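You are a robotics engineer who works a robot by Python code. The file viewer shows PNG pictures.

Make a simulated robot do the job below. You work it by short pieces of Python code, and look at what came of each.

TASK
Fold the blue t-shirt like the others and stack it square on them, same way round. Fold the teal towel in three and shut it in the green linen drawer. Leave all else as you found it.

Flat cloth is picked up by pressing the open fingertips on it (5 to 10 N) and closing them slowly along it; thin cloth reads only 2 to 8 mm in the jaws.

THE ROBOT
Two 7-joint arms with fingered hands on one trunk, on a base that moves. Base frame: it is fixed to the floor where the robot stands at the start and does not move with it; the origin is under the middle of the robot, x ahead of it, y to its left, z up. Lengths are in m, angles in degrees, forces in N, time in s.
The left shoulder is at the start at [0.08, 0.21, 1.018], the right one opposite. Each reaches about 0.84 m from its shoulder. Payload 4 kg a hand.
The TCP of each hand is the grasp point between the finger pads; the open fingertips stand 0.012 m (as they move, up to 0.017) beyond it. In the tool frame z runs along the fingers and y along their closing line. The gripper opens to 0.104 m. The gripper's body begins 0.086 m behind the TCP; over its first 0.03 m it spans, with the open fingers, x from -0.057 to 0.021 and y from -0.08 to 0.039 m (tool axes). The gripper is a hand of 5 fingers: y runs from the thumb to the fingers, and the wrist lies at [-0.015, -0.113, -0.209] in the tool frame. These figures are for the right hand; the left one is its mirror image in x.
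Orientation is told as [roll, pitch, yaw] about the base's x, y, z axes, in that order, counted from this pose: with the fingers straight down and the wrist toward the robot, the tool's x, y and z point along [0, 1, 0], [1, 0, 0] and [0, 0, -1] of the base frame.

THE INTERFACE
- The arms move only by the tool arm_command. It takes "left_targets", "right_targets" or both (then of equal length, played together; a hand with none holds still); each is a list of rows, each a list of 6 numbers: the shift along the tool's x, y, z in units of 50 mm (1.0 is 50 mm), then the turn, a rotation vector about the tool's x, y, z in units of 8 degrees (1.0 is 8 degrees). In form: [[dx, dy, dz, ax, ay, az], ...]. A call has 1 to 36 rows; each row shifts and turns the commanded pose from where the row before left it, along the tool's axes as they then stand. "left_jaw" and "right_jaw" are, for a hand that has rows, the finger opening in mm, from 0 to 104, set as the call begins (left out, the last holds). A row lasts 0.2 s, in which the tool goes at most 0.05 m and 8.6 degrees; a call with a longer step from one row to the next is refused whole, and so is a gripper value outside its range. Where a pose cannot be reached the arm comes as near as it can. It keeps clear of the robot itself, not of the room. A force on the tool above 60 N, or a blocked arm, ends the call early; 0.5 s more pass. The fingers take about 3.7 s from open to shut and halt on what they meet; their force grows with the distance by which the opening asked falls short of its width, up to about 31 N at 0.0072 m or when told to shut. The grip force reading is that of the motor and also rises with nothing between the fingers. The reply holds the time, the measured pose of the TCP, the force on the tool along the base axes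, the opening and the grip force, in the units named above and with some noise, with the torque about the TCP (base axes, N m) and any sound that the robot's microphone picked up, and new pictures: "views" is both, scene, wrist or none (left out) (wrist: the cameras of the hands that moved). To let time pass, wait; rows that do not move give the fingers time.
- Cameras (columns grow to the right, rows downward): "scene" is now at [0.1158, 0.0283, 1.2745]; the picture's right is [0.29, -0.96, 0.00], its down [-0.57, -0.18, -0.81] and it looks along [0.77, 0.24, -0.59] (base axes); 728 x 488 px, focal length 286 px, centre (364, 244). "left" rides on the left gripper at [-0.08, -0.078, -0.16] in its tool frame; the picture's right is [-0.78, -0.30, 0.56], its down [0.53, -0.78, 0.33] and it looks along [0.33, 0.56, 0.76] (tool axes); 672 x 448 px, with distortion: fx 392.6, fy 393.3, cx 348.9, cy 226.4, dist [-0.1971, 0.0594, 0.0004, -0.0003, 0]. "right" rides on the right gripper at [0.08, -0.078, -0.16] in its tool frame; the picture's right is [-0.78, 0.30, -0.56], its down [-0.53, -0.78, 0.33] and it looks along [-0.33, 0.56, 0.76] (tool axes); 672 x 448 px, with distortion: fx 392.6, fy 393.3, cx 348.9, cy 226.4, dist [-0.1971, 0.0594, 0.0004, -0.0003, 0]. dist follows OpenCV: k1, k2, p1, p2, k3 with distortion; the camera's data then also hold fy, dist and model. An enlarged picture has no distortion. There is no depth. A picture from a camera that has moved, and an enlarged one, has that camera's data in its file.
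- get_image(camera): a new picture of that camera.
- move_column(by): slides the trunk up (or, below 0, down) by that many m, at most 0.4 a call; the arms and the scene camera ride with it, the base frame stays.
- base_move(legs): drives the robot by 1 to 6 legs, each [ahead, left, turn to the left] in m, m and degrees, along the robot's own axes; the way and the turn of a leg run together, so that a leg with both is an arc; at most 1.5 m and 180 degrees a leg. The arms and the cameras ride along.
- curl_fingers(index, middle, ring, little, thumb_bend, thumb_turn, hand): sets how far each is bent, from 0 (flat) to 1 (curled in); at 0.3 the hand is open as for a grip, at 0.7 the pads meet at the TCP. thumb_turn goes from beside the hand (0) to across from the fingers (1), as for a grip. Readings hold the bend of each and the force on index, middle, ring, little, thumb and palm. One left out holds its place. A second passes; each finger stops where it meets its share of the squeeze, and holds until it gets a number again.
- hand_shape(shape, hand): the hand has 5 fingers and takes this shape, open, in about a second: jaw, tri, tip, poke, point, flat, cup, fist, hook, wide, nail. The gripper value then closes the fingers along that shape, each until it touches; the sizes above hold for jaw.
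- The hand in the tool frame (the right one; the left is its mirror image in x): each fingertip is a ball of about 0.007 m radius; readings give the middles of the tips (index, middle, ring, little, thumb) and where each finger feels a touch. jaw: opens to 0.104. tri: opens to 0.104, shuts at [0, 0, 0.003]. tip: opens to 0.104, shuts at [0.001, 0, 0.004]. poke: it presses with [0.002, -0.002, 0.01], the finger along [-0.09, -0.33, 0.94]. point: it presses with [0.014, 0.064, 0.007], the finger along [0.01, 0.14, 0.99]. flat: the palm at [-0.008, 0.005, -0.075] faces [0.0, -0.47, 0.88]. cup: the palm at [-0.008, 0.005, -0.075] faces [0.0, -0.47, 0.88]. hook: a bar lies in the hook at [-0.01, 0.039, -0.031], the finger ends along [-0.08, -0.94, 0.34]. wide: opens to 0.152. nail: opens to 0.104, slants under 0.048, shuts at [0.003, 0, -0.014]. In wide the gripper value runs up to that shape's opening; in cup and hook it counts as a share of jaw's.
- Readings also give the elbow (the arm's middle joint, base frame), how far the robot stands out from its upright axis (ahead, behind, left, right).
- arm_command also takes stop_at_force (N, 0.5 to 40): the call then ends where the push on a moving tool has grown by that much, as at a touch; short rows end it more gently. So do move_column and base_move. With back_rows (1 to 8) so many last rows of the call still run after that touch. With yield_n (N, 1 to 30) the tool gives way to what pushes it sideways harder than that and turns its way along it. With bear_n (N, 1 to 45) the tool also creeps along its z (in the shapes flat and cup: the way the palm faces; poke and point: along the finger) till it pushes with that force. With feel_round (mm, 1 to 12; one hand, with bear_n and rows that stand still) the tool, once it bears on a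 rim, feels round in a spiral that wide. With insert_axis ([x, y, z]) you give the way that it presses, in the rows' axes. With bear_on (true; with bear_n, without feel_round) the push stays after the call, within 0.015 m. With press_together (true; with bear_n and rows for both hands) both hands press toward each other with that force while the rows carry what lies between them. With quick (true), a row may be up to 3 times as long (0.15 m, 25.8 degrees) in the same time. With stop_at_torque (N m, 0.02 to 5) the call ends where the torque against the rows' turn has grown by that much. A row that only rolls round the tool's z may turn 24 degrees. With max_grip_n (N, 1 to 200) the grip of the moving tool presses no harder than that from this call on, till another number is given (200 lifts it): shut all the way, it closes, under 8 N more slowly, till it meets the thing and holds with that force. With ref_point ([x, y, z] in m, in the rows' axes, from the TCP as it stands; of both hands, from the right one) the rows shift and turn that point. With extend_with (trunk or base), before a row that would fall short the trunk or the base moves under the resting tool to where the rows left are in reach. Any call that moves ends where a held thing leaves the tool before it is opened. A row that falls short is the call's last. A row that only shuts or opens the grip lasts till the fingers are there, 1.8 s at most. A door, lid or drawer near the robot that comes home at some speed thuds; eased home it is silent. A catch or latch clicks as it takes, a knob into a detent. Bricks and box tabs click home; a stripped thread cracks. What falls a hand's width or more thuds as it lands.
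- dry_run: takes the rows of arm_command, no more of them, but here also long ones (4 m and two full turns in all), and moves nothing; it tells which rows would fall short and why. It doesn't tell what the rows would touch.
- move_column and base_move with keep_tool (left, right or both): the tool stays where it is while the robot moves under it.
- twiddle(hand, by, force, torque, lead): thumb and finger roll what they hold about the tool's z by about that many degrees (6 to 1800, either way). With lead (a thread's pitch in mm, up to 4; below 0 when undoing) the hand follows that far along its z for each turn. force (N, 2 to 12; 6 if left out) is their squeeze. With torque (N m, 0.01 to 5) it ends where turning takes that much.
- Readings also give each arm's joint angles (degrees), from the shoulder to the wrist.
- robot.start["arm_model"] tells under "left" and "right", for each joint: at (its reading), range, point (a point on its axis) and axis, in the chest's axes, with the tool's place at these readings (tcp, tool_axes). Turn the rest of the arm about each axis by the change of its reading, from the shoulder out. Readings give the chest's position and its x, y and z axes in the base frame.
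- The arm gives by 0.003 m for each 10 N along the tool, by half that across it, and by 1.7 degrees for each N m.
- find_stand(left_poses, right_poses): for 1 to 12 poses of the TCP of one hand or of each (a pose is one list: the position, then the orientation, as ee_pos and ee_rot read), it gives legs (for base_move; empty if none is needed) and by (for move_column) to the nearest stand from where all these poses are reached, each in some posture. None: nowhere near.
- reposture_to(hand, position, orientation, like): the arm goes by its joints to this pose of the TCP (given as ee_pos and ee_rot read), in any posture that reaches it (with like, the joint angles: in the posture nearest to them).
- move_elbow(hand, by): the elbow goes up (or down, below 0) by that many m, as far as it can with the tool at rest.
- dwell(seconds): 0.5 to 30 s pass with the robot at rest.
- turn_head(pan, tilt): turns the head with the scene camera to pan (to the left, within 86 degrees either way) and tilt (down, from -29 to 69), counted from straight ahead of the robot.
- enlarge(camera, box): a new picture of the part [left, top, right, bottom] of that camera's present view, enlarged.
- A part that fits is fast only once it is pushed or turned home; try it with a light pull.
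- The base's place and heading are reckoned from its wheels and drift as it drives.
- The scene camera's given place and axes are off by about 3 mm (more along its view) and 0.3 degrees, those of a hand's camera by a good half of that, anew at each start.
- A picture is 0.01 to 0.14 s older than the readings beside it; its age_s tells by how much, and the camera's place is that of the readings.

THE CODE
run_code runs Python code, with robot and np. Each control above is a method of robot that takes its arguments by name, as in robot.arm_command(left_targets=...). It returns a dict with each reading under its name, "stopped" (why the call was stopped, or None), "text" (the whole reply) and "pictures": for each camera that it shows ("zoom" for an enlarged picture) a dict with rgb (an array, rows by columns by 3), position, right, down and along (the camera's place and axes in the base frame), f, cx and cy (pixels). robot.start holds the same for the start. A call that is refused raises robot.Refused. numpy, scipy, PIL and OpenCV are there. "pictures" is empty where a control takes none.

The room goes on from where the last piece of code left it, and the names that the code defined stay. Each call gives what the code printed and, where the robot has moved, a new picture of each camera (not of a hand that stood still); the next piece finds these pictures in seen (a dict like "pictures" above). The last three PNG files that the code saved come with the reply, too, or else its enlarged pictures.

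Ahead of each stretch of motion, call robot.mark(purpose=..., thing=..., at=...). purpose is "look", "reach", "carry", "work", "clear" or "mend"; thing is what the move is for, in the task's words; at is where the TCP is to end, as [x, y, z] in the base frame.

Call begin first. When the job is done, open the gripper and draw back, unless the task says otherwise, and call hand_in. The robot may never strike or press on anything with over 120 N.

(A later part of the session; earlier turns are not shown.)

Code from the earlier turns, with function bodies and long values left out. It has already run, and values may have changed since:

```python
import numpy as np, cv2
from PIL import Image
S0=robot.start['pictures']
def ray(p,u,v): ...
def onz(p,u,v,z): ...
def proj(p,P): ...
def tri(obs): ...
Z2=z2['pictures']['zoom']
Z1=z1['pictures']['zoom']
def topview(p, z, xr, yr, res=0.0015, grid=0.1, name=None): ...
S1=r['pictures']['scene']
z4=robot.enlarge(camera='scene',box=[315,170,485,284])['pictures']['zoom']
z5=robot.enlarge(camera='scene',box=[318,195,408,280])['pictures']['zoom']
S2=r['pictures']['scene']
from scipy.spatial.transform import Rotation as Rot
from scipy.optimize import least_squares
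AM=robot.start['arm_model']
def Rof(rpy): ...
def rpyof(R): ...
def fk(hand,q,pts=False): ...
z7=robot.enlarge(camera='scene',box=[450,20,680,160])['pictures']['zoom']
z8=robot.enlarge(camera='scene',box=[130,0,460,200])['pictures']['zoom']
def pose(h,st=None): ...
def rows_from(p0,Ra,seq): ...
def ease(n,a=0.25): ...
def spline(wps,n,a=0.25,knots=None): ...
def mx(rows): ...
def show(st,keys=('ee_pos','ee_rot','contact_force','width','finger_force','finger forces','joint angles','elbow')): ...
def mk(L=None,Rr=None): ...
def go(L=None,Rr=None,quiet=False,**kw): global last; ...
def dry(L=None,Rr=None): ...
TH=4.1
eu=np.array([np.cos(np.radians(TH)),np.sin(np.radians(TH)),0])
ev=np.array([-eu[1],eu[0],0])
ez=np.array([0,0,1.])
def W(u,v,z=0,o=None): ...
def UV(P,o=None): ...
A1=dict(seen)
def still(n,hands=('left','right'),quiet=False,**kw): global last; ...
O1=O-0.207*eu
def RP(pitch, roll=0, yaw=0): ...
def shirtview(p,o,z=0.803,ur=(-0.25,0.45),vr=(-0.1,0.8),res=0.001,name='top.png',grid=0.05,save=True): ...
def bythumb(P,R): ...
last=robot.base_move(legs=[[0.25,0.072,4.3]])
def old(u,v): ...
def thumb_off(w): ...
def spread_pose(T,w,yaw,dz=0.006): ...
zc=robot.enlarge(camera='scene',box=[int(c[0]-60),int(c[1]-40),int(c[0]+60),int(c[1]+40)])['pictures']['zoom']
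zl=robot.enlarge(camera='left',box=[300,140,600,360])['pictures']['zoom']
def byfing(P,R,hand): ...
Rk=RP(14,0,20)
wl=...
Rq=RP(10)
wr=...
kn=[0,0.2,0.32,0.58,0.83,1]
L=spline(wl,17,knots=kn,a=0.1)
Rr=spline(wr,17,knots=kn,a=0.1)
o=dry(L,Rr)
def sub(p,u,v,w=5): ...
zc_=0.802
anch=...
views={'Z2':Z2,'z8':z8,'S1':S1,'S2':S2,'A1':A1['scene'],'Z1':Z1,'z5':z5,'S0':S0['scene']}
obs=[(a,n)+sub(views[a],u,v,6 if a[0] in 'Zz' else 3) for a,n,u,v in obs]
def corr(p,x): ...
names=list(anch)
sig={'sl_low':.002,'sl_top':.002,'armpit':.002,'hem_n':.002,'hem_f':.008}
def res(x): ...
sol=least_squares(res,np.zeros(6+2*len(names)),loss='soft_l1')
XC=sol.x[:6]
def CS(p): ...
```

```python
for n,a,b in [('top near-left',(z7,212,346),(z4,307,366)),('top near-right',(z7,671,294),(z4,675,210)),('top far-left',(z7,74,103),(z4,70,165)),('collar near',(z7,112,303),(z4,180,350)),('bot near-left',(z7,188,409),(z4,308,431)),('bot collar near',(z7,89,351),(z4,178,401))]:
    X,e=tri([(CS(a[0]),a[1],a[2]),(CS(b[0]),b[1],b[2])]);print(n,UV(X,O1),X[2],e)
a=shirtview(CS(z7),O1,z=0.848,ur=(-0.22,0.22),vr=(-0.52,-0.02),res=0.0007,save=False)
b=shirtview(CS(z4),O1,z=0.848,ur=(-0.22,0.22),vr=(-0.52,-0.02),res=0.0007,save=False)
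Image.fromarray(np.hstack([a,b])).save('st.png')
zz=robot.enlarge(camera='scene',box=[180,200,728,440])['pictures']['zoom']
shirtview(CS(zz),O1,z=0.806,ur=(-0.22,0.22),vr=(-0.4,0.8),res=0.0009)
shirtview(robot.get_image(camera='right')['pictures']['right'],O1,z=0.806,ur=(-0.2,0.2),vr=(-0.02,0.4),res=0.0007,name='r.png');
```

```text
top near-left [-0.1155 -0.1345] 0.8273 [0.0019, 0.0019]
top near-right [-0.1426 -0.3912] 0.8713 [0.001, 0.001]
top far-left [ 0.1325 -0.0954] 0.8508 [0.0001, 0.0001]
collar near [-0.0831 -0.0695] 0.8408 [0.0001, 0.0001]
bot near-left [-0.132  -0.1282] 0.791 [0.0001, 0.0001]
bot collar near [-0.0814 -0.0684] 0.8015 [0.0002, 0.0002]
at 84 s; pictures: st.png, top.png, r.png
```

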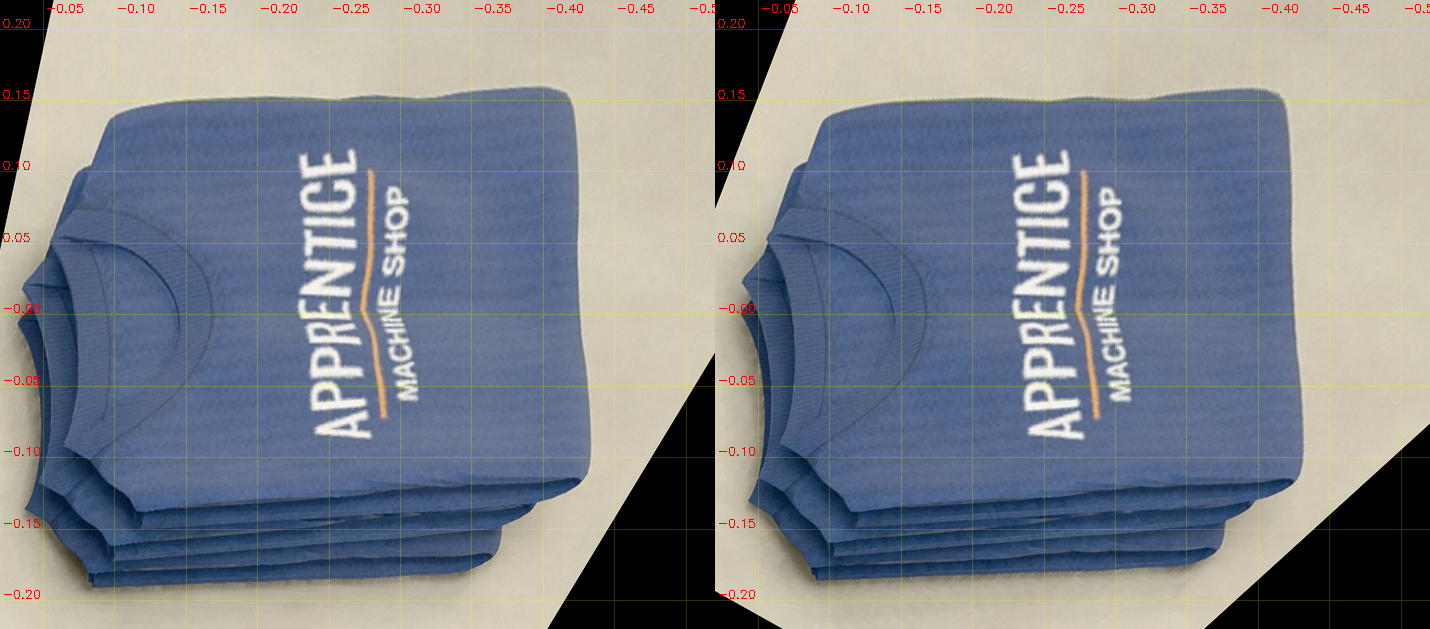

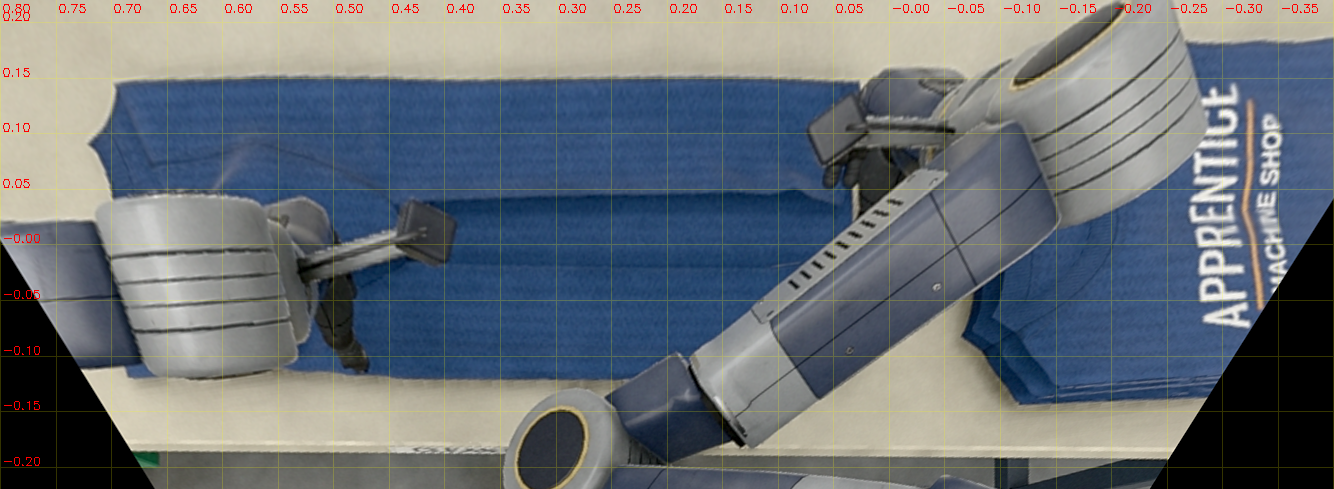

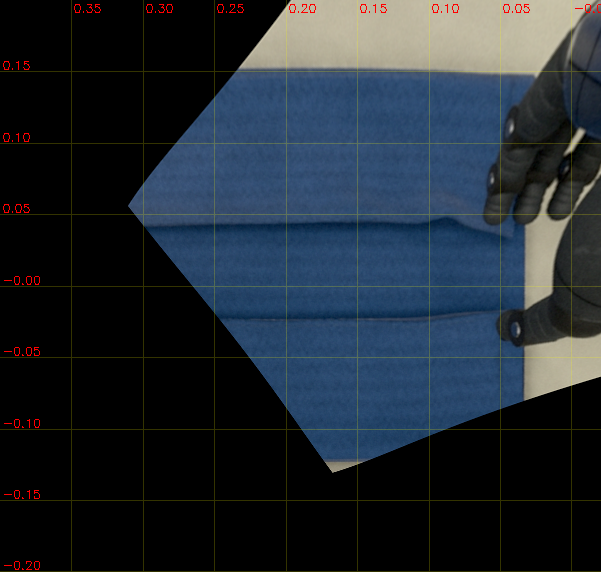

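```python
def Rz(a): return Rot.from_euler('z',a,degrees=True).as_matrix()
def stand(u,v,hd,cz): P=W(u,v,0,O1); return np.array([P[0],P[1],TH+hd,cz])
def cur(): b=last['robot x, y, heading']; return np.array([b[0],b[1],b[2],last['chest position'][2]])
def xf(ps,A,B):
    # pose given with the robot at stand A -> same relative pose with the robot at stand B
    M=Rz(B[2]-A[2]); return (np.array([B[0],B[1],B[3]])+M@(np.array(ps[0])-np.array([A[0],A[1],A[3]])),M@ps[1])
def relp(ps,A):
    q=xf(ps,A,np.array([0,0,0,0.])); return np.r_[q[0],rpyof(q[1])].round(2)
Sa=stand(-0.47,0.34,-35,1.25); Sb=stand(-0.47,0.76,-35,1.25); Sc=stand(-0.47,-0.27,35,1.25)
YL,YR=-100,-58
plan=[(Sa,(W(0.105,0.06,0.05,O1),RP(0,0,YL)),(W(-0.078,0.06,0.05,O1),RP(0,0,YR))),
      (Sa,(W(0.105,0.06,0.013,O1),RP(0,0,YL)),(W(-0.078,0.06,0.013,O1),RP(0,0,YR))),
      (Sa,(W(0.105,0.16,0.21,O1),RP(-10,0,YL)),(W(-0.078,0.16,0.21,O1),RP(-10,0,YR))),
      (Sb,(W(0.105,0.66,0.05,O1),RP(-30,0,YL)),(W(-0.078,0.66,0.05,O1),RP(-30,0,YR))),
      (Sb,(W(0.115,0.66,0.018,O1),RP(0,0,-110)),(W(-0.088,0.66,0.018,O1),RP(0,0,-65))),
      (Sb,(W(0.115,0.60,0.25,O1),RP(0,0,-110)),(W(-0.088,0.60,0.25,O1),RP(0,0,-65))),
      (Sb,(W(0.115,0.50,0.42,O1),RP(0,0,-110)),(W(-0.088,0.50,0.42,O1),RP(0,0,-65)))]
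for S,l,r_ in plan: print(relp(l,S),relp(r_,S))
def relpose(x,y,z,yaw,pitch=0): return (np.array([x,y,z]),Rz(yaw)@Rof([0,pitch,0]))
C=cur(); Z0=np.array([0,0,0,0.])
L=[xf(l,S,C) for S,l,r_ in plan];Rr=[xf(r_,S,C) for S,l,r_ in plan]
L=[(pose('left')[0]+0.05*ez+0.1*eu,pose('left')[1])]+L;Rr=[pose('right')]+Rr
o=dry(L,Rr)
```

```text
[  0.63   0.1   -0.4    0.     0.   -65.  ] [  0.48  -0.    -0.4    0.     0.   -23.  ]
[  0.63   0.1   -0.44   0.     0.   -65.  ] [  0.48  -0.    -0.44   0.     0.   -23.  ]
[  0.57   0.18  -0.24   0.   -10.   -65.  ] [  0.42   0.08  -0.24   0.   -10.   -23.  ]
[  0.53   0.25  -0.4   -0.   -30.   -65.  ] [  0.38   0.14  -0.4   -0.   -30.   -23.  ]
[  0.54   0.25  -0.43   0.     0.   -75.  ] [  0.37   0.14  -0.43   0.     0.   -30.  ]
[  0.57   0.2   -0.2    0.     0.   -75.  ] [  0.4    0.09  -0.2    0.     0.   -30.  ]
[  0.63   0.12  -0.03   0.     0.   -75.  ] [  0.46   0.01  -0.03   0.     0.   -30.  ]
every row is in reach
left fingertips at the last pose, as now bent (base frame): [[0.872, 0.22, 1.094], [0.888, 0.226, 1.094], [0.903, 0.23, 1.098], [0.919, 0.234, 1.11], [0.857, 0.282, 1.095]]
right fingertips at the last pose, as now bent (base frame): [[0.741, 0.117, 1.095], [0.734, 0.102, 1.095], [0.727, 0.087, 1.099], [0.723, 0.072, 1.112], [0.682, 0.139, 1.096]]
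at 84 s; pictures: scene
```

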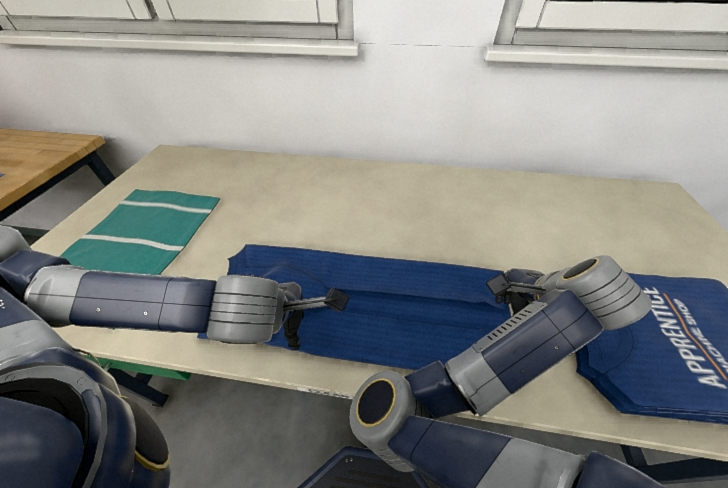

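```python
l0=xf(plan[-1][1],Sb,Z0); r0=xf(plan[-1][2],Sb,Z0)
m0=(l0[0]+r0[0])/2
def turned(a,m): return (m+Rz(a)@(l0[0]-m0),Rz(a)@l0[1]),(m+Rz(a)@(r0[0]-m0),Rz(a)@r0[1])
mend_=xf((W(0.008,-0.43,0.42,O1),np.eye(3)),Sc,Z0)[0]; print(m0,mend_)
L2=list(L[:1])+[L[1],L[-1]];R2=list(Rr[:1])+[Rr[1],Rr[-1]]
for t in np.linspace(0,1,6)[1:]:
    a,b=turned(110*t,m0+(mend_-m0)*t); L2.append(xf(a,Z0,C));R2.append(xf(b,Z0,C))
for v,z,pt in [(-0.40,0.33,5),(-0.25,0.25,12),(-0.14,0.10,20),(-0.14,0.08,0)]:
    L2.append(xf((W(-0.094,v,z,O1),RP(pt,0,70)),Sc,C));R2.append(xf((W(0.109,v,z,O1),RP(pt,0,115)),Sc,C))
for a,b in zip(L2,R2): print(relp(a,C),relp(b,C))
o=dry(L2,R2)
```

```text
[ 0.5452  0.0643 -0.03  ] [ 0.2998 -0.4052 -0.03  ]
[ 0.43  0.17 -0.21 -0.2   7.8  16.  ] [ 0.43 -0.22 -0.27  0.3   5.2  -0.1 ]
[  0.63   0.1   -0.4    0.     0.   -65.  ] [  0.48  -0.    -0.4    0.     0.   -23.  ]
[  0.63   0.12  -0.03   0.     0.   -75.  ] [  0.46   0.01  -0.03   0.     0.   -30.  ]
[  0.55   0.06  -0.03   0.     0.   -53.  ] [ 0.44 -0.11 -0.03  0.    0.   -8.  ]
[  0.47  -0.02  -0.03   0.     0.   -31.  ] [ 0.43 -0.22 -0.03  0.    0.   14.  ]
[ 0.38 -0.12 -0.03  0.    0.   -9.  ] [ 0.42 -0.32 -0.03  0.    0.   36.  ]
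[ 0.29 -0.23 -0.03  0.    0.   13.  ] [ 0.4  -0.4  -0.03  0.    0.   58.  ]
[ 0.22 -0.35 -0.03  0.    0.   35.  ] [ 0.38 -0.46 -0.03  0.    0.   80.  ]
[ 0.23 -0.32 -0.12  0.    5.   35.  ] [ 0.4  -0.44 -0.12  0.    5.   80.  ]
[ 0.32 -0.2  -0.2   0.   12.   35.  ] [ 0.49 -0.32 -0.2   0.   12.   80.  ]
[ 0.38 -0.11 -0.35  0.   20.   35.  ] [ 0.55 -0.23 -0.35  0.   20.   80.  ]
[ 0.38 -0.11 -0.37  0.    0.   35.  ] [ 0.55 -0.23 -0.37  0.    0.   80.  ]
left hand would fall short: row 6, 8, 9 (row 6: the arm would meet the robot's body; short by 0.067 m and 11.0 degrees; the last pose is in reach with the trunk moved by 0.1 m; with extend_with the robot looks for a place from which the rows are in reach)
right hand would fall short: row 6, 7, 8, 9 (row 6: the arm would meet the robot's body; short by 0.075 m and 18.0 degrees; another posture of the arm reaches the last pose; with extend_with the robot looks for a place from which the rows are in reach)
left fingertips at the last pose, as now bent (base frame): [[0.667, 0.019, 0.753], [0.656, 0.032, 0.753], [0.647, 0.045, 0.757], [0.637, 0.058, 0.769], [0.614, -0.016, 0.754]]
right fingertips at the last pose, as now bent (base frame): [[0.812, -0.067, 0.755], [0.829, -0.069, 0.755], [0.846, -0.071, 0.759], [0.861, -0.069, 0.772], [0.812, -0.131, 0.756]]
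at 84 s; pictures: scene
```

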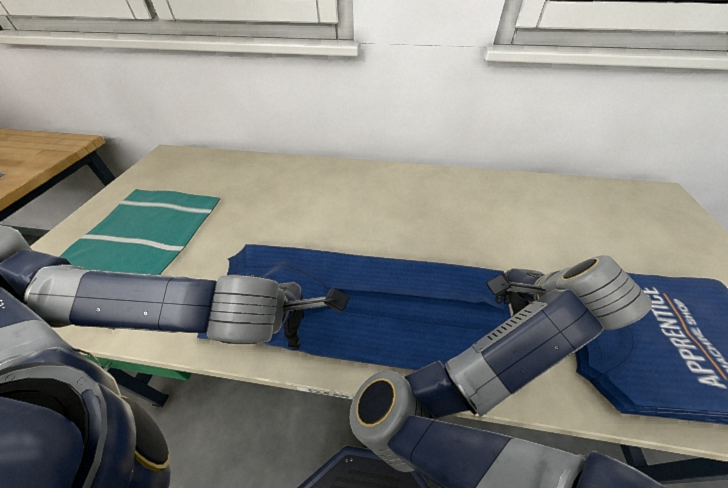

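```python
print('front right leg',UV(onz(CS(S1),456,368,0),O1),'rear right',UV(onz(CS(S2),527,272,0),O1),'rear left',UV(onz(CS(S2),135,297,0),O1),'wall',UV(onz(CS(S1),530,247,0),O1),UV(onz(CS(S1),728,368,0),O1))
print('table corner',UV(onz(CS(S1),530,227,0.8),O1))
for z in (0.2,0.25,0.3): print('base',z,[onz(CS(A1['scene']),u,v,z)[:2] for u,v in [(345,440),(412,450),(437,487),(290,487)]])
def test(Sc,yl=70,yr=115,top=0.42):
    mend_=xf((W(0.008,-0.42,top,O1),np.eye(3)),Sc,Z0)[0]
    L2=list(L[:1])+[L[1],L[-1]];R2=list(Rr[:1])+[Rr[1],Rr[-1]]
    tot=180-(Sc[2]-Sb[2])
    for t in np.linspace(0,1,6)[1:]:
        a,b=turned(tot*t,m0+(mend_-m0)*t); L2.append(xf(a,Z0,C));R2.append(xf(b,Z0,C))
    for v,z,pt in [(-0.39,0.33,5),(-0.25,0.25,12),(-0.14,0.10,20),(-0.14,0.08,0)]:
        L2.append(xf((W(-0.094,v,z,O1),RP(pt,0,yl)),Sc,C));R2.append(xf((W(0.109,v,z,O1),RP(pt,0,yr)),Sc,C))
    print(relp(L2[7],C),relp(R2[7],C),relp(L2[-1],C),relp(R2[-1],C))
    o=robot.dry_run(**mk(L2,R2)); print([l for l in o['text'].split('\n') if 'fingertips' not in l])
for u,v,h in [(-0.49,-0.46,35),(-0.50,-0.42,25),(-0.52,-0.40,20),(-0.50,-0.5,30),(-0.52,-0.45,35)]:
    print(u,v,h); test(stand(u,v,h,1.25))
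```

```text
front right leg [-0.138  -0.5509] rear right [-0.1465 -0.5637] rear left [-0.1332  1.2256] wall [ 0.3092 -1.7038] [-0.7594 -1.6667]
table corner [-0.1851 -0.6095]
base 0.2 [array([0.2517, 0.099 ]), array([ 0.2545, -0.1064]), array([ 0.1783, -0.1784]), array([0.1212, 0.2331])]
base 0.25 [array([0.2449, 0.0949]), array([ 0.2477, -0.1009]), array([ 0.1751, -0.1695]), array([0.1206, 0.2227])]
base 0.3 [array([0.2382, 0.0908]), array([ 0.2408, -0.0953]), array([ 0.1718, -0.1605]), array([0.1201, 0.2122])]
-0.49 -0.46 35
[ 0.35 -0.19 -0.03  0.    0.   35.  ] [ 0.51 -0.31 -0.03  0.    0.   80.  ] [ 0.51  0.03 -0.37  0.    0.   35.  ] [ 0.67 -0.08 -0.37  0.    0.   80.  ]
['left hand would fall short: row 7 (row 7: the arm would meet the other arm; short by 0.098 m and 22.0 degrees; another posture of the arm reaches the last pose; with extend_with the robot looks for a place from which the rows are in reach)', 'right hand would fall short: row 7, 11, 12 (row 7: the arm would meet the other arm; short by 0.046 m and 20.0 degrees; the last pose is in reach with the trunk moved by -0.05 m; with extend_with the robot looks for a place from which the rows are in reach)']
-0.5 -0.42 25
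[ 0.37 -0.17 -0.03  0.    0.   45.  ] [ 0.55 -0.26 -0.03  0.    0.   90.  ] [ 0.49  0.08 -0.37  0.    0.   45.  ] [ 0.67 -0.   -0.37  0.    0.   90.  ]
['left hand would fall short: row 7, 8, 9 (row 7: the arm would meet the other arm; short by 0.087 m and 22.0 degrees; another posture of the arm reaches the last pose; with extend_with the robot looks for a place from which the rows are in reach)', "right hand would fall short: row 7, 8, 11, 12 (row 7: the arm would meet the robot's body; short by 0.017 m and 10.0 degrees; no clear posture reaches the last pose from here; it does with the base 0.1 m ahead and 0.0 to the left; it does with the tool turned by [2.0, -30.0, 0.0] degrees about the base axes; with extend_with the robot looks for a place from which the rows are in reach)"]
-0.52 -0.4 20
[ 0.39 -0.16 -0.03  0.    0.   50.  ] [ 0.58 -0.23 -0.03  0.    0.   95.  ] [ 0.49  0.1  -0.37  0.    0.   50.  ] [ 0.68  0.03 -0.37  0.    0.   95.  ]
["left hand would fall short: row 7, 8, 9 (row 7: the arm would meet the robot's body; short by 0.079 m and 22.0 degrees; another posture of the arm reaches the last pose; with extend_with the robot looks for a place from which the rows are in reach)", "right hand would fall short: row 8, 11, 12 (row 8: the arm would meet the robot's body; short by 0.017 m and 22.0 degrees; no clear posture reaches the last pose from here; it does with the base 0.1 m ahead and 0.0 to the left and the trunk moved by -0.15; with extend_with the robot looks for a place from which the rows are in reach)"]
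-0.5 -0.5 30
[ 0.39 -0.13 -0.03  0.    0.   40.  ] [ 0.57 -0.24 -0.03  0.    0.   85.  ] [ 0.53  0.11 -0.37  0.    0.   40.  ] [ 0.71  0.01 -0.37  0.    0.   85.  ]
['left hand would fall short: row 7, 8, 9 (row 7: the arm would meet the other arm; short by 0.053 m and 15.0 degrees; another posture of the arm reaches the last pose; with extend_with the robot looks for a place from which the rows are in reach)', "right hand would fall short: row 8, 11, 12 (row 8: the arm would meet the robot's body; short by 0.02 m and 19.0 degrees; no clear posture reaches the last pose from here; it does with the base 0.1 m ahead and 0.0 to the left and the trunk moved by -0.15; with extend_with the robot looks for a place from which the rows are in reach)"]
-0.52 -0.45 35
[ 0.37 -0.22 -0.03  0.    0.   35.  ] [ 0.53 -0.34 -0.03  0.    0.   80.  ] [ 0.53  0.01 -0.37  0.    0.   35.  ] [ 0.69 -0.11 -0.37  0.    0.   80.  ]
["left hand would fall short: row 7, 8, 9 (row 7: the arm would meet the robot's body; short by 0.1 m and 22.0 degrees; another posture of the arm reaches the last pose; with extend_with the robot looks for a place from which the rows are in reach)", "right hand would fall short: row 7, 11, 12 (row 7: the arm would meet the robot's body; short by 0.024 m and 9.0 degrees; no clear posture reaches the last pose from here; it does with the base 0.1 m ahead and 0.0 to the left; it does with the tool turned by [-3.0, -30.0, 0.0] degrees about the base axes; with extend_with the robot looks for a place from which the rows are in reach)"]
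at 84 s; pictures: scene
```

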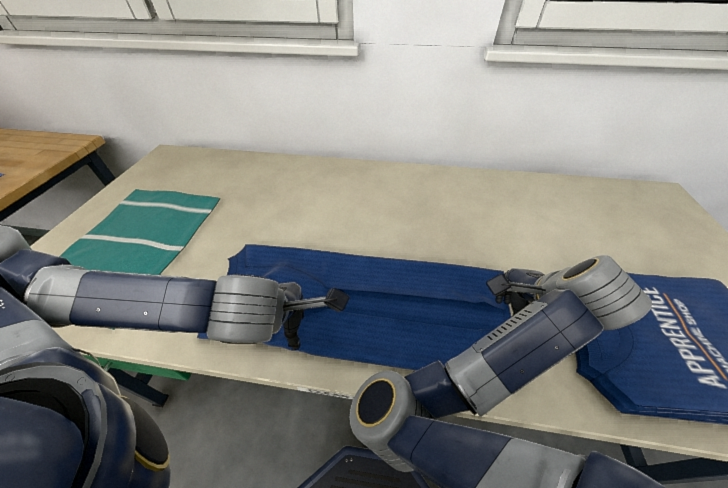

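```python
def ik(hand,p,R,q0,wreg=0.002):
    lo,hi=np.array(AM[hand]['range']).T
    def f(q):
        t,M=fk(hand,q); return np.r_[(t-p)*10,Rot.from_matrix(M@R.T).as_rotvec()*2,wreg*np.radians(q-q0)]
    s=least_squares(f,np.clip(q0,lo+1.1,hi-1.1),bounds=(lo+1,hi-1),x_scale=30,max_nfev=60)
    return s.x,np.linalg.norm(s.fun[:6])
def family(hand,p,R,n=24,seed=0):
    rng=np.random.default_rng(seed); lo,hi=np.array(AM[hand]['range']).T; out=[]
    for i in range(n):
        q,e=ik(hand,p,R,rng.uniform(lo*0.8,hi*0.8))
        if e<0.01:
            P=fk(hand,q,True)[2]; out.append((q,P[3],np.min(np.minimum(q-lo,hi-q))))
    out.sort(key=lambda a:a[1][1]); return out
ps=xf((W(-0.078,0.06,0.05,O1),RP(0,0,YR)),Sa,Z0)
for q,e,m in family('right',*ps,n=30): print(q.round(0),e.round(2),round(m))
print()
Sc=stand(-0.48,-0.42,35,1.25)
for nm,h,ps in [('R end','right',xf((W(0.109,-0.14,0.09,O1),RP(10,0,110)),Sc,Z0)),('L high','left',xf((W(-0.094,-0.42,0.42,O1),RP(0,0,70)),Sc,Z0)),('R high','right',xf((W(0.109,-0.42,0.42,O1),RP(0,0,110)),Sc,Z0))]:
    print(nm,ps[0])
    for q,e,m in family(h,*ps,n=20): print(q.round(0),e.round(2),round(m))
```

```text
[   9.   53.  -90.   83. -163.   92.  -80.] [ 0.31 -0.27 -0.18] 1
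[   9.   53.  -90.   83. -163.   92.  -80.] [ 0.31 -0.27 -0.18] 1
[   7.   65. -104.   83. -149.   87.  -69.] [ 0.35 -0.27 -0.12] 15
[  0.  32. -59.  83.  -9. -93.  78.] [ 0.23 -0.23 -0.26] 22
[-11.  26. -40.  83. -19. -91.  70.] [ 0.2  -0.2  -0.28] 24
[ -16.   24.  -32.   83.  158.   90. -113.] [ 0.19 -0.19 -0.28] 6
[-23.  23. -22.  83. -26. -89.  64.] [ 0.17 -0.18 -0.28] 26
[-25.  22. -19.  83. -26. -89.  64.] [ 0.17 -0.18 -0.28] 26
[-45.  22.   8.  83. -34. -85.  57.] [ 0.14 -0.14 -0.29] 30
[-56.  23.  23.  83. -39. -82.  54.] [ 0.13 -0.13 -0.28] 33
[-75.  29.  51.  83. -49. -75.  46.] [ 0.1  -0.08 -0.27] 32
[-80.  34.  62.  83. -54. -71.  43.] [ 0.09 -0.05 -0.25] 27
[  96.  -38. -109.   83.  -59.  -66.   40.] [ 0.08 -0.03 -0.24] 11
[  96.  -39. -109.   83.  121.   66. -140.] [ 0.08 -0.03 -0.24] 11
[-85.  42.  76.  83. -62. -63.  38.] [ 0.08 -0.01 -0.23] 22
[  94.  -43. -102.   83.  -64.  -62.   37.] [ 0.07 -0.01 -0.22] 13
[ -86.   46.   82.   83.  114.   59. -145.] [ 0.07  0.   -0.21] 21
[ 93. -49. -95.  83. -69. -57.  34.] [ 0.07  0.01 -0.2 ] 14
[ 93. -51. -92.  83. -70. -55.  33.] [ 0.07  0.02 -0.19] 14
[-87.  54.  91.  83. -73. -52.  32.] [ 0.07  0.03 -0.18] 20
[  93.  -57.  -86.   83.  104.   50. -149.] [ 0.07  0.04 -0.16] 9
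[ -87.   58.   95.   83.  104.   49. -149.] [ 0.07  0.04 -0.16] 20
[-86.  61.  99.  83. -80. -45.  30.] [ 0.08  0.05 -0.14] 21
[-64.  97. 146.  83. 163. -11. 100.] [0.2  0.06 0.05] 1
[ -85.   65.  103.   83.   96.   41. -151.] [ 0.08  0.06 -0.12] 21
[ -70.   91.  135.   83. -144.  -13.   56.] [0.16 0.07 0.02] 12

R end [ 0.6431 -0.1085 -0.36  ]
[ 10.  73. -78.  26. -83.  68. 113.] [ 0.36 -0.28 -0.09] 24
[ 10.  73. -77.  26.  96. -68. -67.] [ 0.36 -0.28 -0.09] 24
[  7.  68. -49.  26.  69. -74. -68.] [ 0.35 -0.26 -0.13] 24
[   7.   67.  -45.   26. -114.   75.  112.] [ 0.35 -0.26 -0.13] 24
[   5.   87. -146.   26.   -9.   57.  102.] [ 0.38 -0.25  0.  ] 1
[  3.  65. -25.  26.  48. -78. -70.] [ 0.34 -0.23 -0.14] 24
[  2.  64. -20.  26.  44. -79. -71.] [ 0.34 -0.23 -0.15] 24
[ -2.  64.  -3.  26.  28. -81. -74.] [ 0.34 -0.2  -0.15] 24
[  -3.   64.    0.   26. -154.   82.  106.] [ 0.34 -0.2  -0.15] 10
[  -3.   64.    0.   26. -154.   82.  106.] [ 0.34 -0.2  -0.15] 10
[ -3.  64.   2.  26.  24. -82. -75.] [ 0.34 -0.2  -0.15] 24
[ -4.  64.   4.  26.  23. -82. -75.] [ 0.34 -0.19 -0.15] 24
[  -5.   64.   10.   26. -163.   82.  104.] [ 0.34 -0.19 -0.15] 1
[ -6.  64.  13.  26.  15. -82. -77.] [ 0.34 -0.18 -0.15] 24
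[-14.  69.  58.  26. -26. -81. -86.] [ 0.34 -0.13 -0.12] 24
[-16.  75.  84.  26. 129.  78.  89.] [ 0.35 -0.11 -0.08] 24
[-16.  77.  95.  26. -61. -76. -92.] [ 0.35 -0.11 -0.06] 24
L high [ 0.3162 -0.2214 -0.03  ]
[ -93.   94.   48.   48.   77.  114. -114.] [ 0.05 -0.09  0.01] 1
[ -93.   94.   48.   48. -103. -114.   66.] [ 0.05 -0.09  0.01] 1
[ -93.   94.   48.   48. -103. -114.   66.] [ 0.05 -0.09  0.01] 1
[ -93.   94.   48.   48. -103. -114.   66.] [ 0.05 -0.09  0.01] 1
[ -98.  102.   69.   48.   57.  105. -110.] [ 0.02 -0.08  0.06] 9
R high [ 0.4825 -0.3378 -0.03  ]
[ 65. 107. -77.  63. -45.  96. 115.] [ 0.18 -0.48  0.08] 17
[ 65. 107. -77.  63. -44.  95. 115.] [ 0.18 -0.48  0.09] 17
[ 65. 110. -82.  63. -40.  93. 113.] [ 0.18 -0.48  0.1 ] 14
[  59.   94.  -55.   63.  114. -107.  -57.] [ 0.22 -0.48  0.01] 8
[ 54.  89. -43.  63. -77. 114. 125.] [ 0.24 -0.46 -0.02] 1
[ 54.  89. -43.  63. -77. 114. 125.] [ 0.24 -0.46 -0.02] 1
[ 54.  89. -43.  63. -77. 114. 125.] [ 0.24 -0.46 -0.02] 1
[ 54.  89. -43.  63. -77. 114. 125.] [ 0.24 -0.46 -0.02] 1
[  54.   89.  -43.   63.  103. -114.  -55.] [ 0.24 -0.46 -0.02] 1
[  54.   89.  -43.   63.  103. -114.  -55.] [ 0.24 -0.46 -0.02] 1
[  54.   89.  -43.   63.  103. -114.  -55.] [ 0.24 -0.46 -0.02] 1
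[  54.   89.  -43.   63.  103. -114.  -55.] [ 0.24 -0.46 -0.02] 1
[  54.   89.  -43.   63.  103. -114.  -55.] [ 0.24 -0.46 -0.02] 1
[  54.   89.  -43.   63.  103. -114.  -55.] [ 0.24 -0.46 -0.02] 1
at 84 s; pictures: none, as the robot has not moved
```

```python
def leg(A,B):
    d=(Rz(-A[2])@np.array([B[0]-A[0],B[1]-A[1],0]))[:2]; th=np.radians(B[2]-A[2])
    k=1.0 if abs(th)<1e-6 else (th/2)/np.sin(th/2)
    d=k*(Rz(-np.degrees(th)/2)[:2,:2]@d); return [float(d[0]),float(d[1]),float(B[2]-A[2])]
hl=W(0.105,0.060,0,O1); hr=W(-0.078,0.060,0,O1)
robot.mark(purpose='reach',thing='blue t-shirt, hem',at=list(hl+0.013*ez))
last=robot.move_column(by=0.12)
last=robot.base_move(legs=[leg(cur(),Sa)]); show(last)
last=robot.turn_head(pan=18,tilt=56)
ps=xf((hr+0.07*ez,RP(0,0,YR)),cur(),Z0)
for q0 in ([0,32,-59,83,-9,-93,78],[7,50,-88,83,15,-90,98],[7,65,-104,83,31,-87,111]):
    q,e=ik('right',*ps,np.array(q0,float)); print(q.round(0),e,fk('right',q,True)[2][3])
```

```text
t 88.3 stopped None base [0.211, 0.1285, -31.0] chest [0.2122, 0.1275, 1.248]
  left {'ee_pos': [0.5874, 0.1046, 0.9875], 'ee_rot': [-0.1, 7.9, -15.2], 'contact_force': [0.3, 1.7, -1.4], 'width': 0.0464, 'finger_force': 0.1, 'finger forces': [0.1, 0.0, 0.1, 0.1, 0.1, 0.0], 'joint angles': [54.8, 86.5, -101.6, 138.0, 50.3, -90.3, 101.4], 'elbow': [0.654, 0.403, 1.234]}
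  right {'ee_pos': [0.4606, -0.2833, 0.9822], 'ee_rot': [0.3, 5.2, -31.3], 'contact_force': [0.9, 0.5, -1.1], 'width': 0.0479, 'finger_force': 0.1, 'finger forces': [0.0, 0.1, 0.0, 0.0, 0.1, 0.0], 'joint angles': [-54.3, 50.7, 79.3, 121.7, -32.4, -97.3, -47.6], 'elbow': [0.374, 0.015, 1.055]}
[ -0.  34. -58.  85.  -8. -97.  77.] 2.1130970927150612e-07 [ 0.2371 -0.2277 -0.255 ]
[  9.  53. -86.  85.  16. -95.  97.] 2.3803631838094104e-07 [ 0.3116 -0.2668 -0.1818]
[   7.   67. -102.   85.   33.  -89.  110.] 1.71711933552416e-07 [ 0.3524 -0.2666 -0.1109]
at 89 s; pictures: scene, right, left
```

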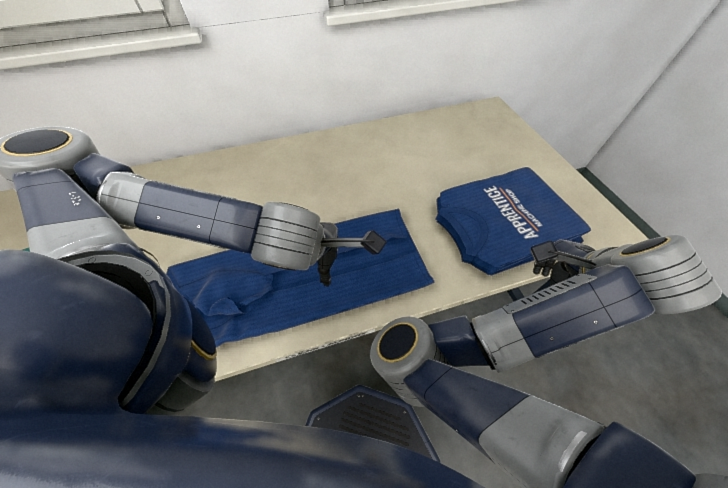

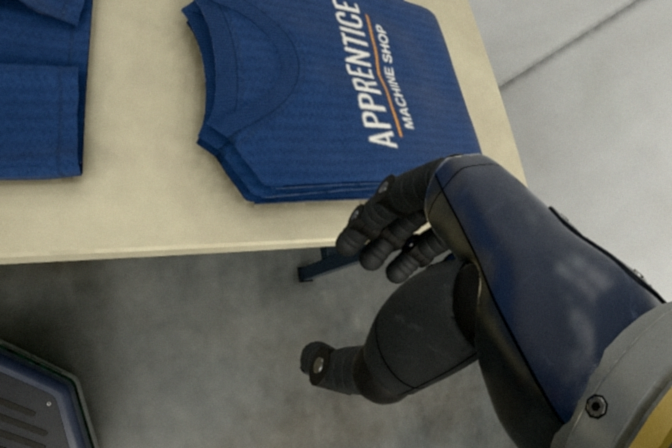

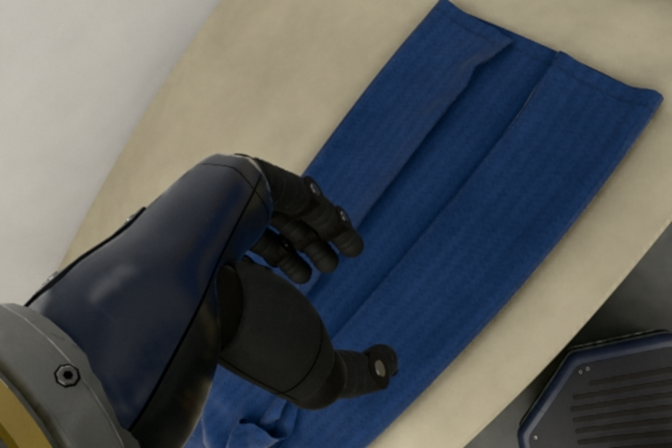

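```python
B1=dict(seen)
zz=robot.enlarge(camera='scene',box=[150,150,600,380])['pictures']['zoom']; ZB=zz
shirtview(CS(zz),O1,z=0.806,ur=(-0.22,0.22),vr=(-0.5,0.8),res=0.0009)
zs=robot.enlarge(camera='scene',box=[155,240,305,350])['pictures']['zoom']
Image.fromarray((255*(zs['rgb']/255.)**0.6).astype(np.uint8)).save('z.png')
a=shirtview(B1['left'],O1,z=0.806,ur=(-0.2,0.2),vr=(-0.02,0.6),res=0.0008,save=False)
b=shirtview(B1['right'],O1,z=0.848,ur=(-0.2,0.2),vr=(-0.5,0.0),res=0.0008,save=False)
Image.fromarray(np.hstack([a,b])).save('h.png')
```

```text
at 89 s; pictures: top.png, z.png, h.png
```

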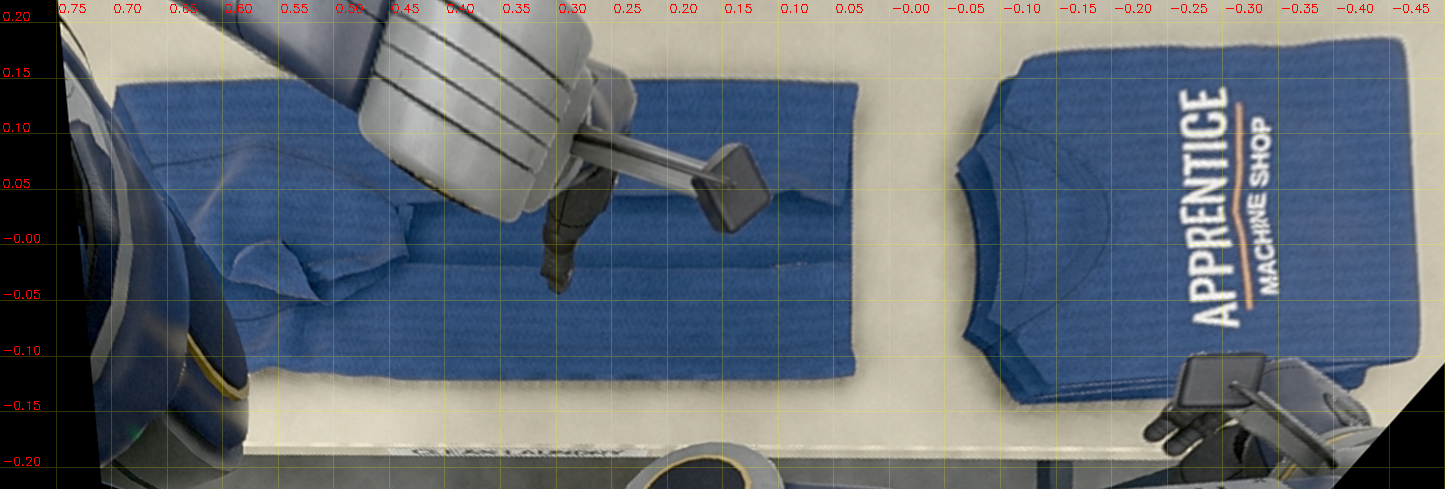

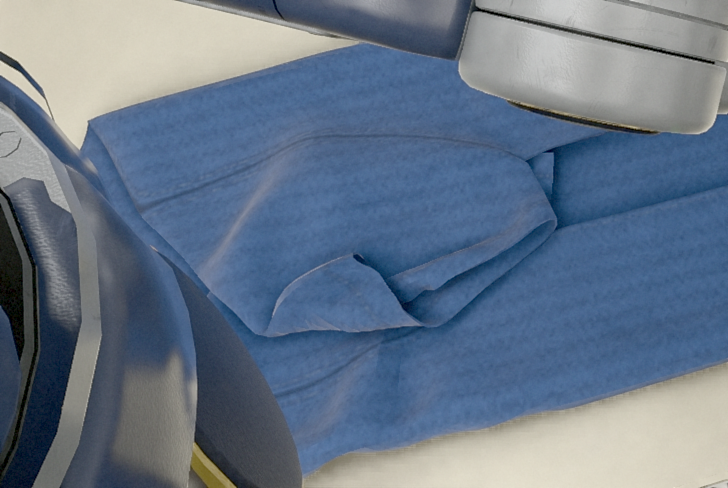

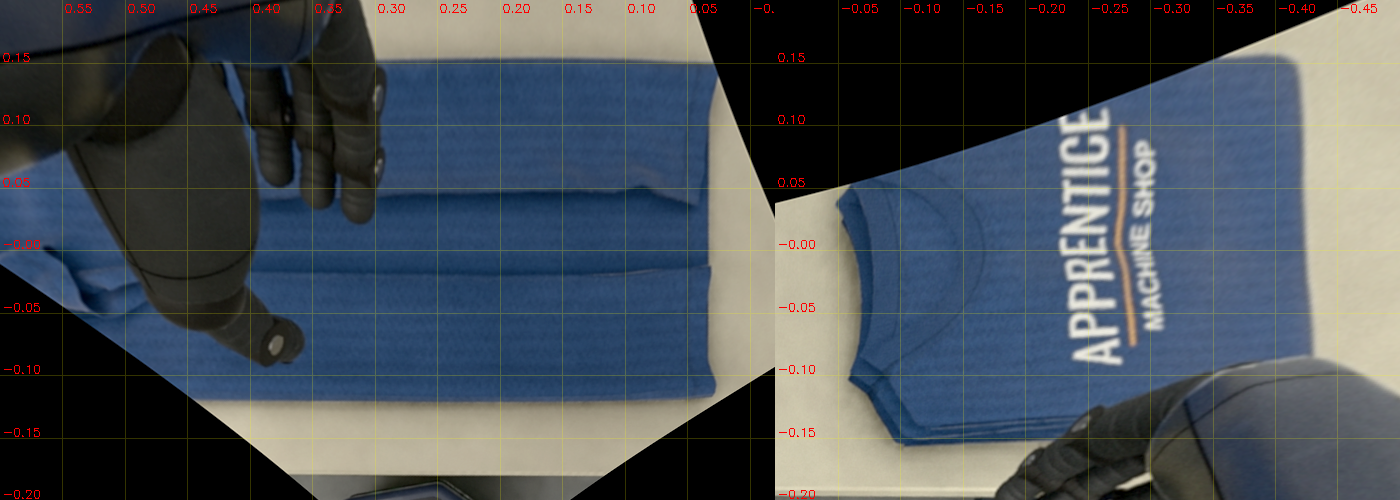

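```python
hl=W(0.105,0.061,0,O1); hr=W(-0.078,0.059,0,O1)
RHL=RP(0,0,YL); RHR=RP(0,0,YR)
pl,Rl=pose('left')
L=spline([(pl,Rl),(hl+0.12*ez+0.05*ev,RP(0,0,-85)),(hl+0.045*ez,RHL)],14)
print(mx(rows_from(pl,Rl,L)))
o=dry(L,None)
if 'every row is in reach' in o['text']:
    go(L,None,left_jaw=32,quiet=True)
    last=robot.reposture_to(hand='right',position=list(hr+0.07*ez),orientation=list(rpyof(RHR)),like=[9,53,-86,85,16,-95,97]); show(last)
```

```text
(np.float64(0.037037440830555296), np.float64(7.4032664777686))
every row is in reach
left fingertips at the last pose, as now bent (base frame): [[0.795, -0.137, 0.841], [0.812, -0.139, 0.841], [0.827, -0.141, 0.845], [0.843, -0.144, 0.857], [0.807, -0.075, 0.842]]
  TEXT: ["left joints allow a turn about the tool's z of: [20.0, -20.0]"]
t 98.9 stopped None base [0.211, 0.1285, -31.0] chest [0.214, 0.1259, 1.2473]
  left {'ee_pos': [0.8044, -0.107, 0.8454], 'ee_rot': [0.0, 0.0, -95.9], 'contact_force': [-1.7, 1.6, -1.3], 'width': 0.0338, 'finger_force': 0.0, 'finger forces': [0.0, 0.1, 0.0, 0.0, 0.0, 0.0], 'joint angles': [23.2, 67.3, -88.2, 42.1, 105.5, -50.7, -59.5], 'elbow': [0.664, 0.247, 1.131]}
  right {'ee_pos': [0.6214, -0.1216, 0.8699], 'ee_rot': [-0.1, -0.1, -53.9], 'contact_force': [2.6, -3.6, 1.1], 'width': 0.0479, 'finger_force': 0.1, 'finger forces': [0.0, 0.0, 0.1, 0.0, 0.0, 0.0], 'joint angles': [8.3, 50.0, -83.5, 86.5, 12.5, -96.8, 94.3], 'elbow': [0.333, -0.254, 1.053]}
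at 99 s; pictures: scene, right, left
```

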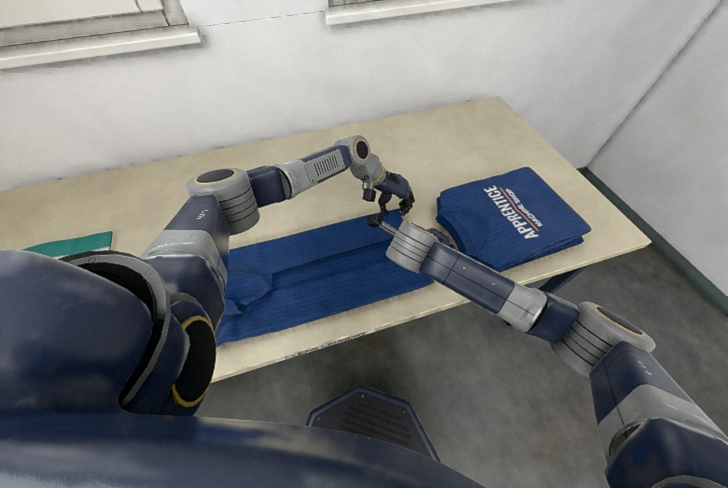

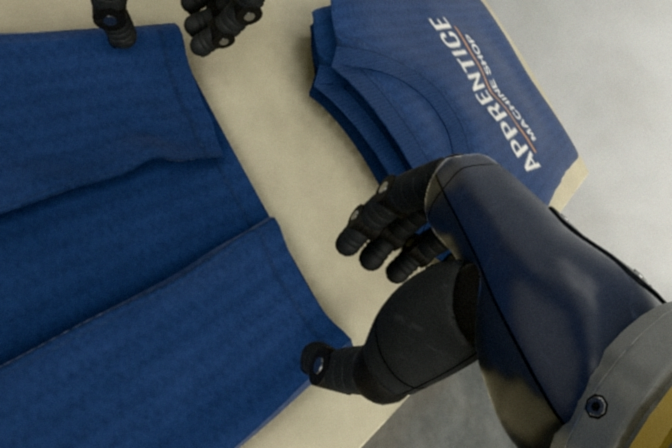

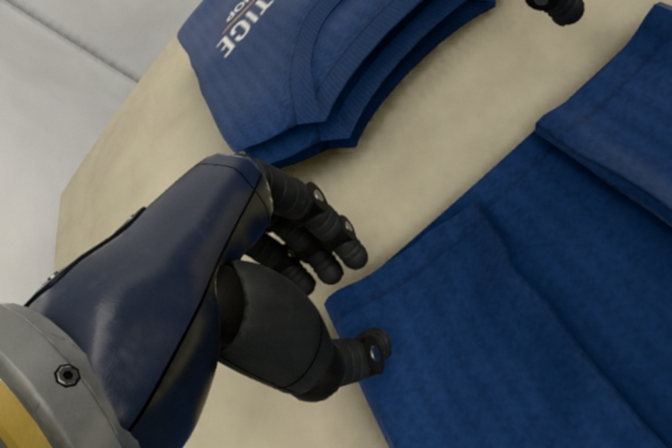

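```python
B2=dict(seen)
a=shirtview(B2['left'],O1,z=0.806,ur=(-0.15,0.2),vr=(-0.05,0.2),res=0.0005,save=False)
b=shirtview(B2['right'],O1,z=0.806,ur=(-0.15,0.2),vr=(-0.05,0.2),res=0.0005,save=False)
Image.fromarray(np.hstack([a,b])).save('h.png')
C=cur()
def dr(Ls,Rs):
    o=robot.dry_run(**mk(Ls,Rs)); t=[l for l in o['text'].split('\n') if 'fingertips' not in l]; print(t); return 'every row is in reach' in o['text']
La=[xf(l,S,C) for S,l,r_ in plan[1:6]];Ra=[xf(r_,S,C) for S,l,r_ in plan[1:6]]
dr(La,Ra)
def test2(Sc,Sc2,zt=0.38,yl=70,yr=115):
    Sb2=Sb.copy(); Sb2[3]=Sc[3]
    l0=xf((W(0.115,0.50,zt,O1),RP(0,0,-110)),Sb2,Z0); r0=xf((W(-0.088,0.50,zt,O1),RP(0,0,-65)),Sb2,Z0); m0=(l0[0]+r0[0])/2
    me=xf((W(0.008,-0.41,zt,O1),np.eye(3)),Sc,Z0)[0]; tot=180-(Sc[2]-Sb[2])
    L2=[La[3]];R2=[Ra[3]]
    for t in np.linspace(0,1,5):
        m=m0+(me-m0)*t;M=Rz(tot*t)
        L2.append(xf((m+M@(l0[0]-m0),M@l0[1]),Z0,C));R2.append(xf((m+M@(r0[0]-m0),M@r0[1]),Z0,C))
    for S,v,z,pt in [(Sc,-0.33,0.27,5),(Sc2,-0.22,0.25,10),(Sc2,-0.14,0.10,20),(Sc2,-0.10,0.08,0)]:
        L2.append(xf((W(-0.094,v,z,O1),RP(pt,0,yl)),S,C));R2.append(xf((W(0.109,v,z,O1),RP(pt,0,yr)),S,C))
    print(relp(L2[5],C),relp(R2[5],C),relp(L2[-2],C),relp(R2[-2],C)); dr(L2,R2)
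for a,b in [((-0.5,-0.52,35,1.37),(-0.49,-0.36,35,1.37)),((-0.5,-0.45,30,1.38),(-0.49,-0.30,30,1.38)),((-0.5,-0.40,20,1.38),(-0.48,-0.26,20,1.38)),((-0.47,-0.36,25,1.38),(-0.47,-0.36,25,1.38)),((0.008,-0.87,90,1.30),(0.008,-0.87,90,1.30))]:
    print(a,b); test2(stand(*a),stand(*b))
```

```text
['every row is in reach']
(-0.5, -0.52, 35, 1.37) (-0.49, -0.36, 35, 1.37)
[ 0.4  -0.14 -0.19  0.    0.   35.  ] [ 0.56 -0.26 -0.19  0.    0.   80.  ] [ 0.45 -0.05 -0.47  0.   20.   35.  ] [ 0.62 -0.16 -0.47  0.   20.   80.  ]
['right hand would fall short: row 10 (row 10: joint 4 at its end (1 is at the shoulder); short by 0.031 m and 14.0 degrees; the last pose is in reach with the trunk moved by -0.1 m; with extend_with the robot looks for a place from which the rows are in reach)']
(-0.5, -0.45, 30, 1.38) (-0.49, -0.3, 30, 1.38)
[ 0.37 -0.17 -0.2   0.    0.   40.  ] [ 0.55 -0.27 -0.2   0.    0.   85.  ] [ 0.42 -0.06 -0.48  0.   20.   40.  ] [ 0.6  -0.16 -0.48 -0.   20.   85.  ]
['right hand would fall short: row 10 (row 10: joint 4 at its end (1 is at the shoulder); short by 0.02 m and 9.0 degrees; the last pose is in reach with the trunk moved by -0.05 m; with extend_with the robot looks for a place from which the rows are in reach)']
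(-0.5, -0.4, 20, 1.38) (-0.48, -0.26, 20, 1.38)
[ 0.38 -0.15 -0.2   0.    0.   50.  ] [ 0.57 -0.22 -0.2   0.    0.   95.  ] [ 0.4  -0.02 -0.48 -0.   20.   50.  ] [ 0.59 -0.09 -0.48  0.   20.   95.  ]
['right hand would fall short: row 10 (row 10: joint 4 at its end (1 is at the shoulder); short by 0.031 m and 14.0 degrees; the last pose is in reach with the trunk moved by -0.1 m; with extend_with the robot looks for a place from which the rows are in reach)']
(-0.47, -0.36, 25, 1.38) (-0.47, -0.36, 25, 1.38)
[ 0.32 -0.2  -0.2   0.    0.   45.  ] [ 0.5  -0.29 -0.2   0.    0.   90.  ] [ 0.43  0.04 -0.48 -0.   20.   45.  ] [ 0.62 -0.05 -0.48  0.   20.   90.  ]
['right hand would fall short: row 9, 10 (row 9: joint 4 at its end (1 is at the shoulder); short by 0.029 m and 2.0 degrees; the last pose is in reach with the trunk moved by -0.15 m; with extend_with the robot looks for a place from which the rows are in reach)']
(0.008, -0.87, 90, 1.3) (0.008, -0.87, 90, 1.3)
[  0.46   0.1   -0.12   0.     0.   -20.  ] [ 0.46 -0.1  -0.12  0.    0.   25.  ] [  0.73   0.1   -0.4    0.    20.   -20.  ] [ 0.73 -0.1  -0.4  -0.   20.   25.  ]
['left hand would fall short: row 9, 10 (row 9: joint 4 at its end (1 is at the shoulder); short by 0.053 m and 3.0 degrees; the last pose is in reach with the trunk moved by -0.1 m; with extend_with the robot looks for a place from which the rows are in reach)', 'right hand would fall short: row 9, 10 (row 9: joint 4 at its end (1 is at the shoulder); short by 0.059 m and 3.0 degrees; the last pose is in reach with the trunk moved by -0.15 m; with extend_with the robot looks for a place from which the rows are in reach)']
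at 99 s; pictures: scene, h.png
```

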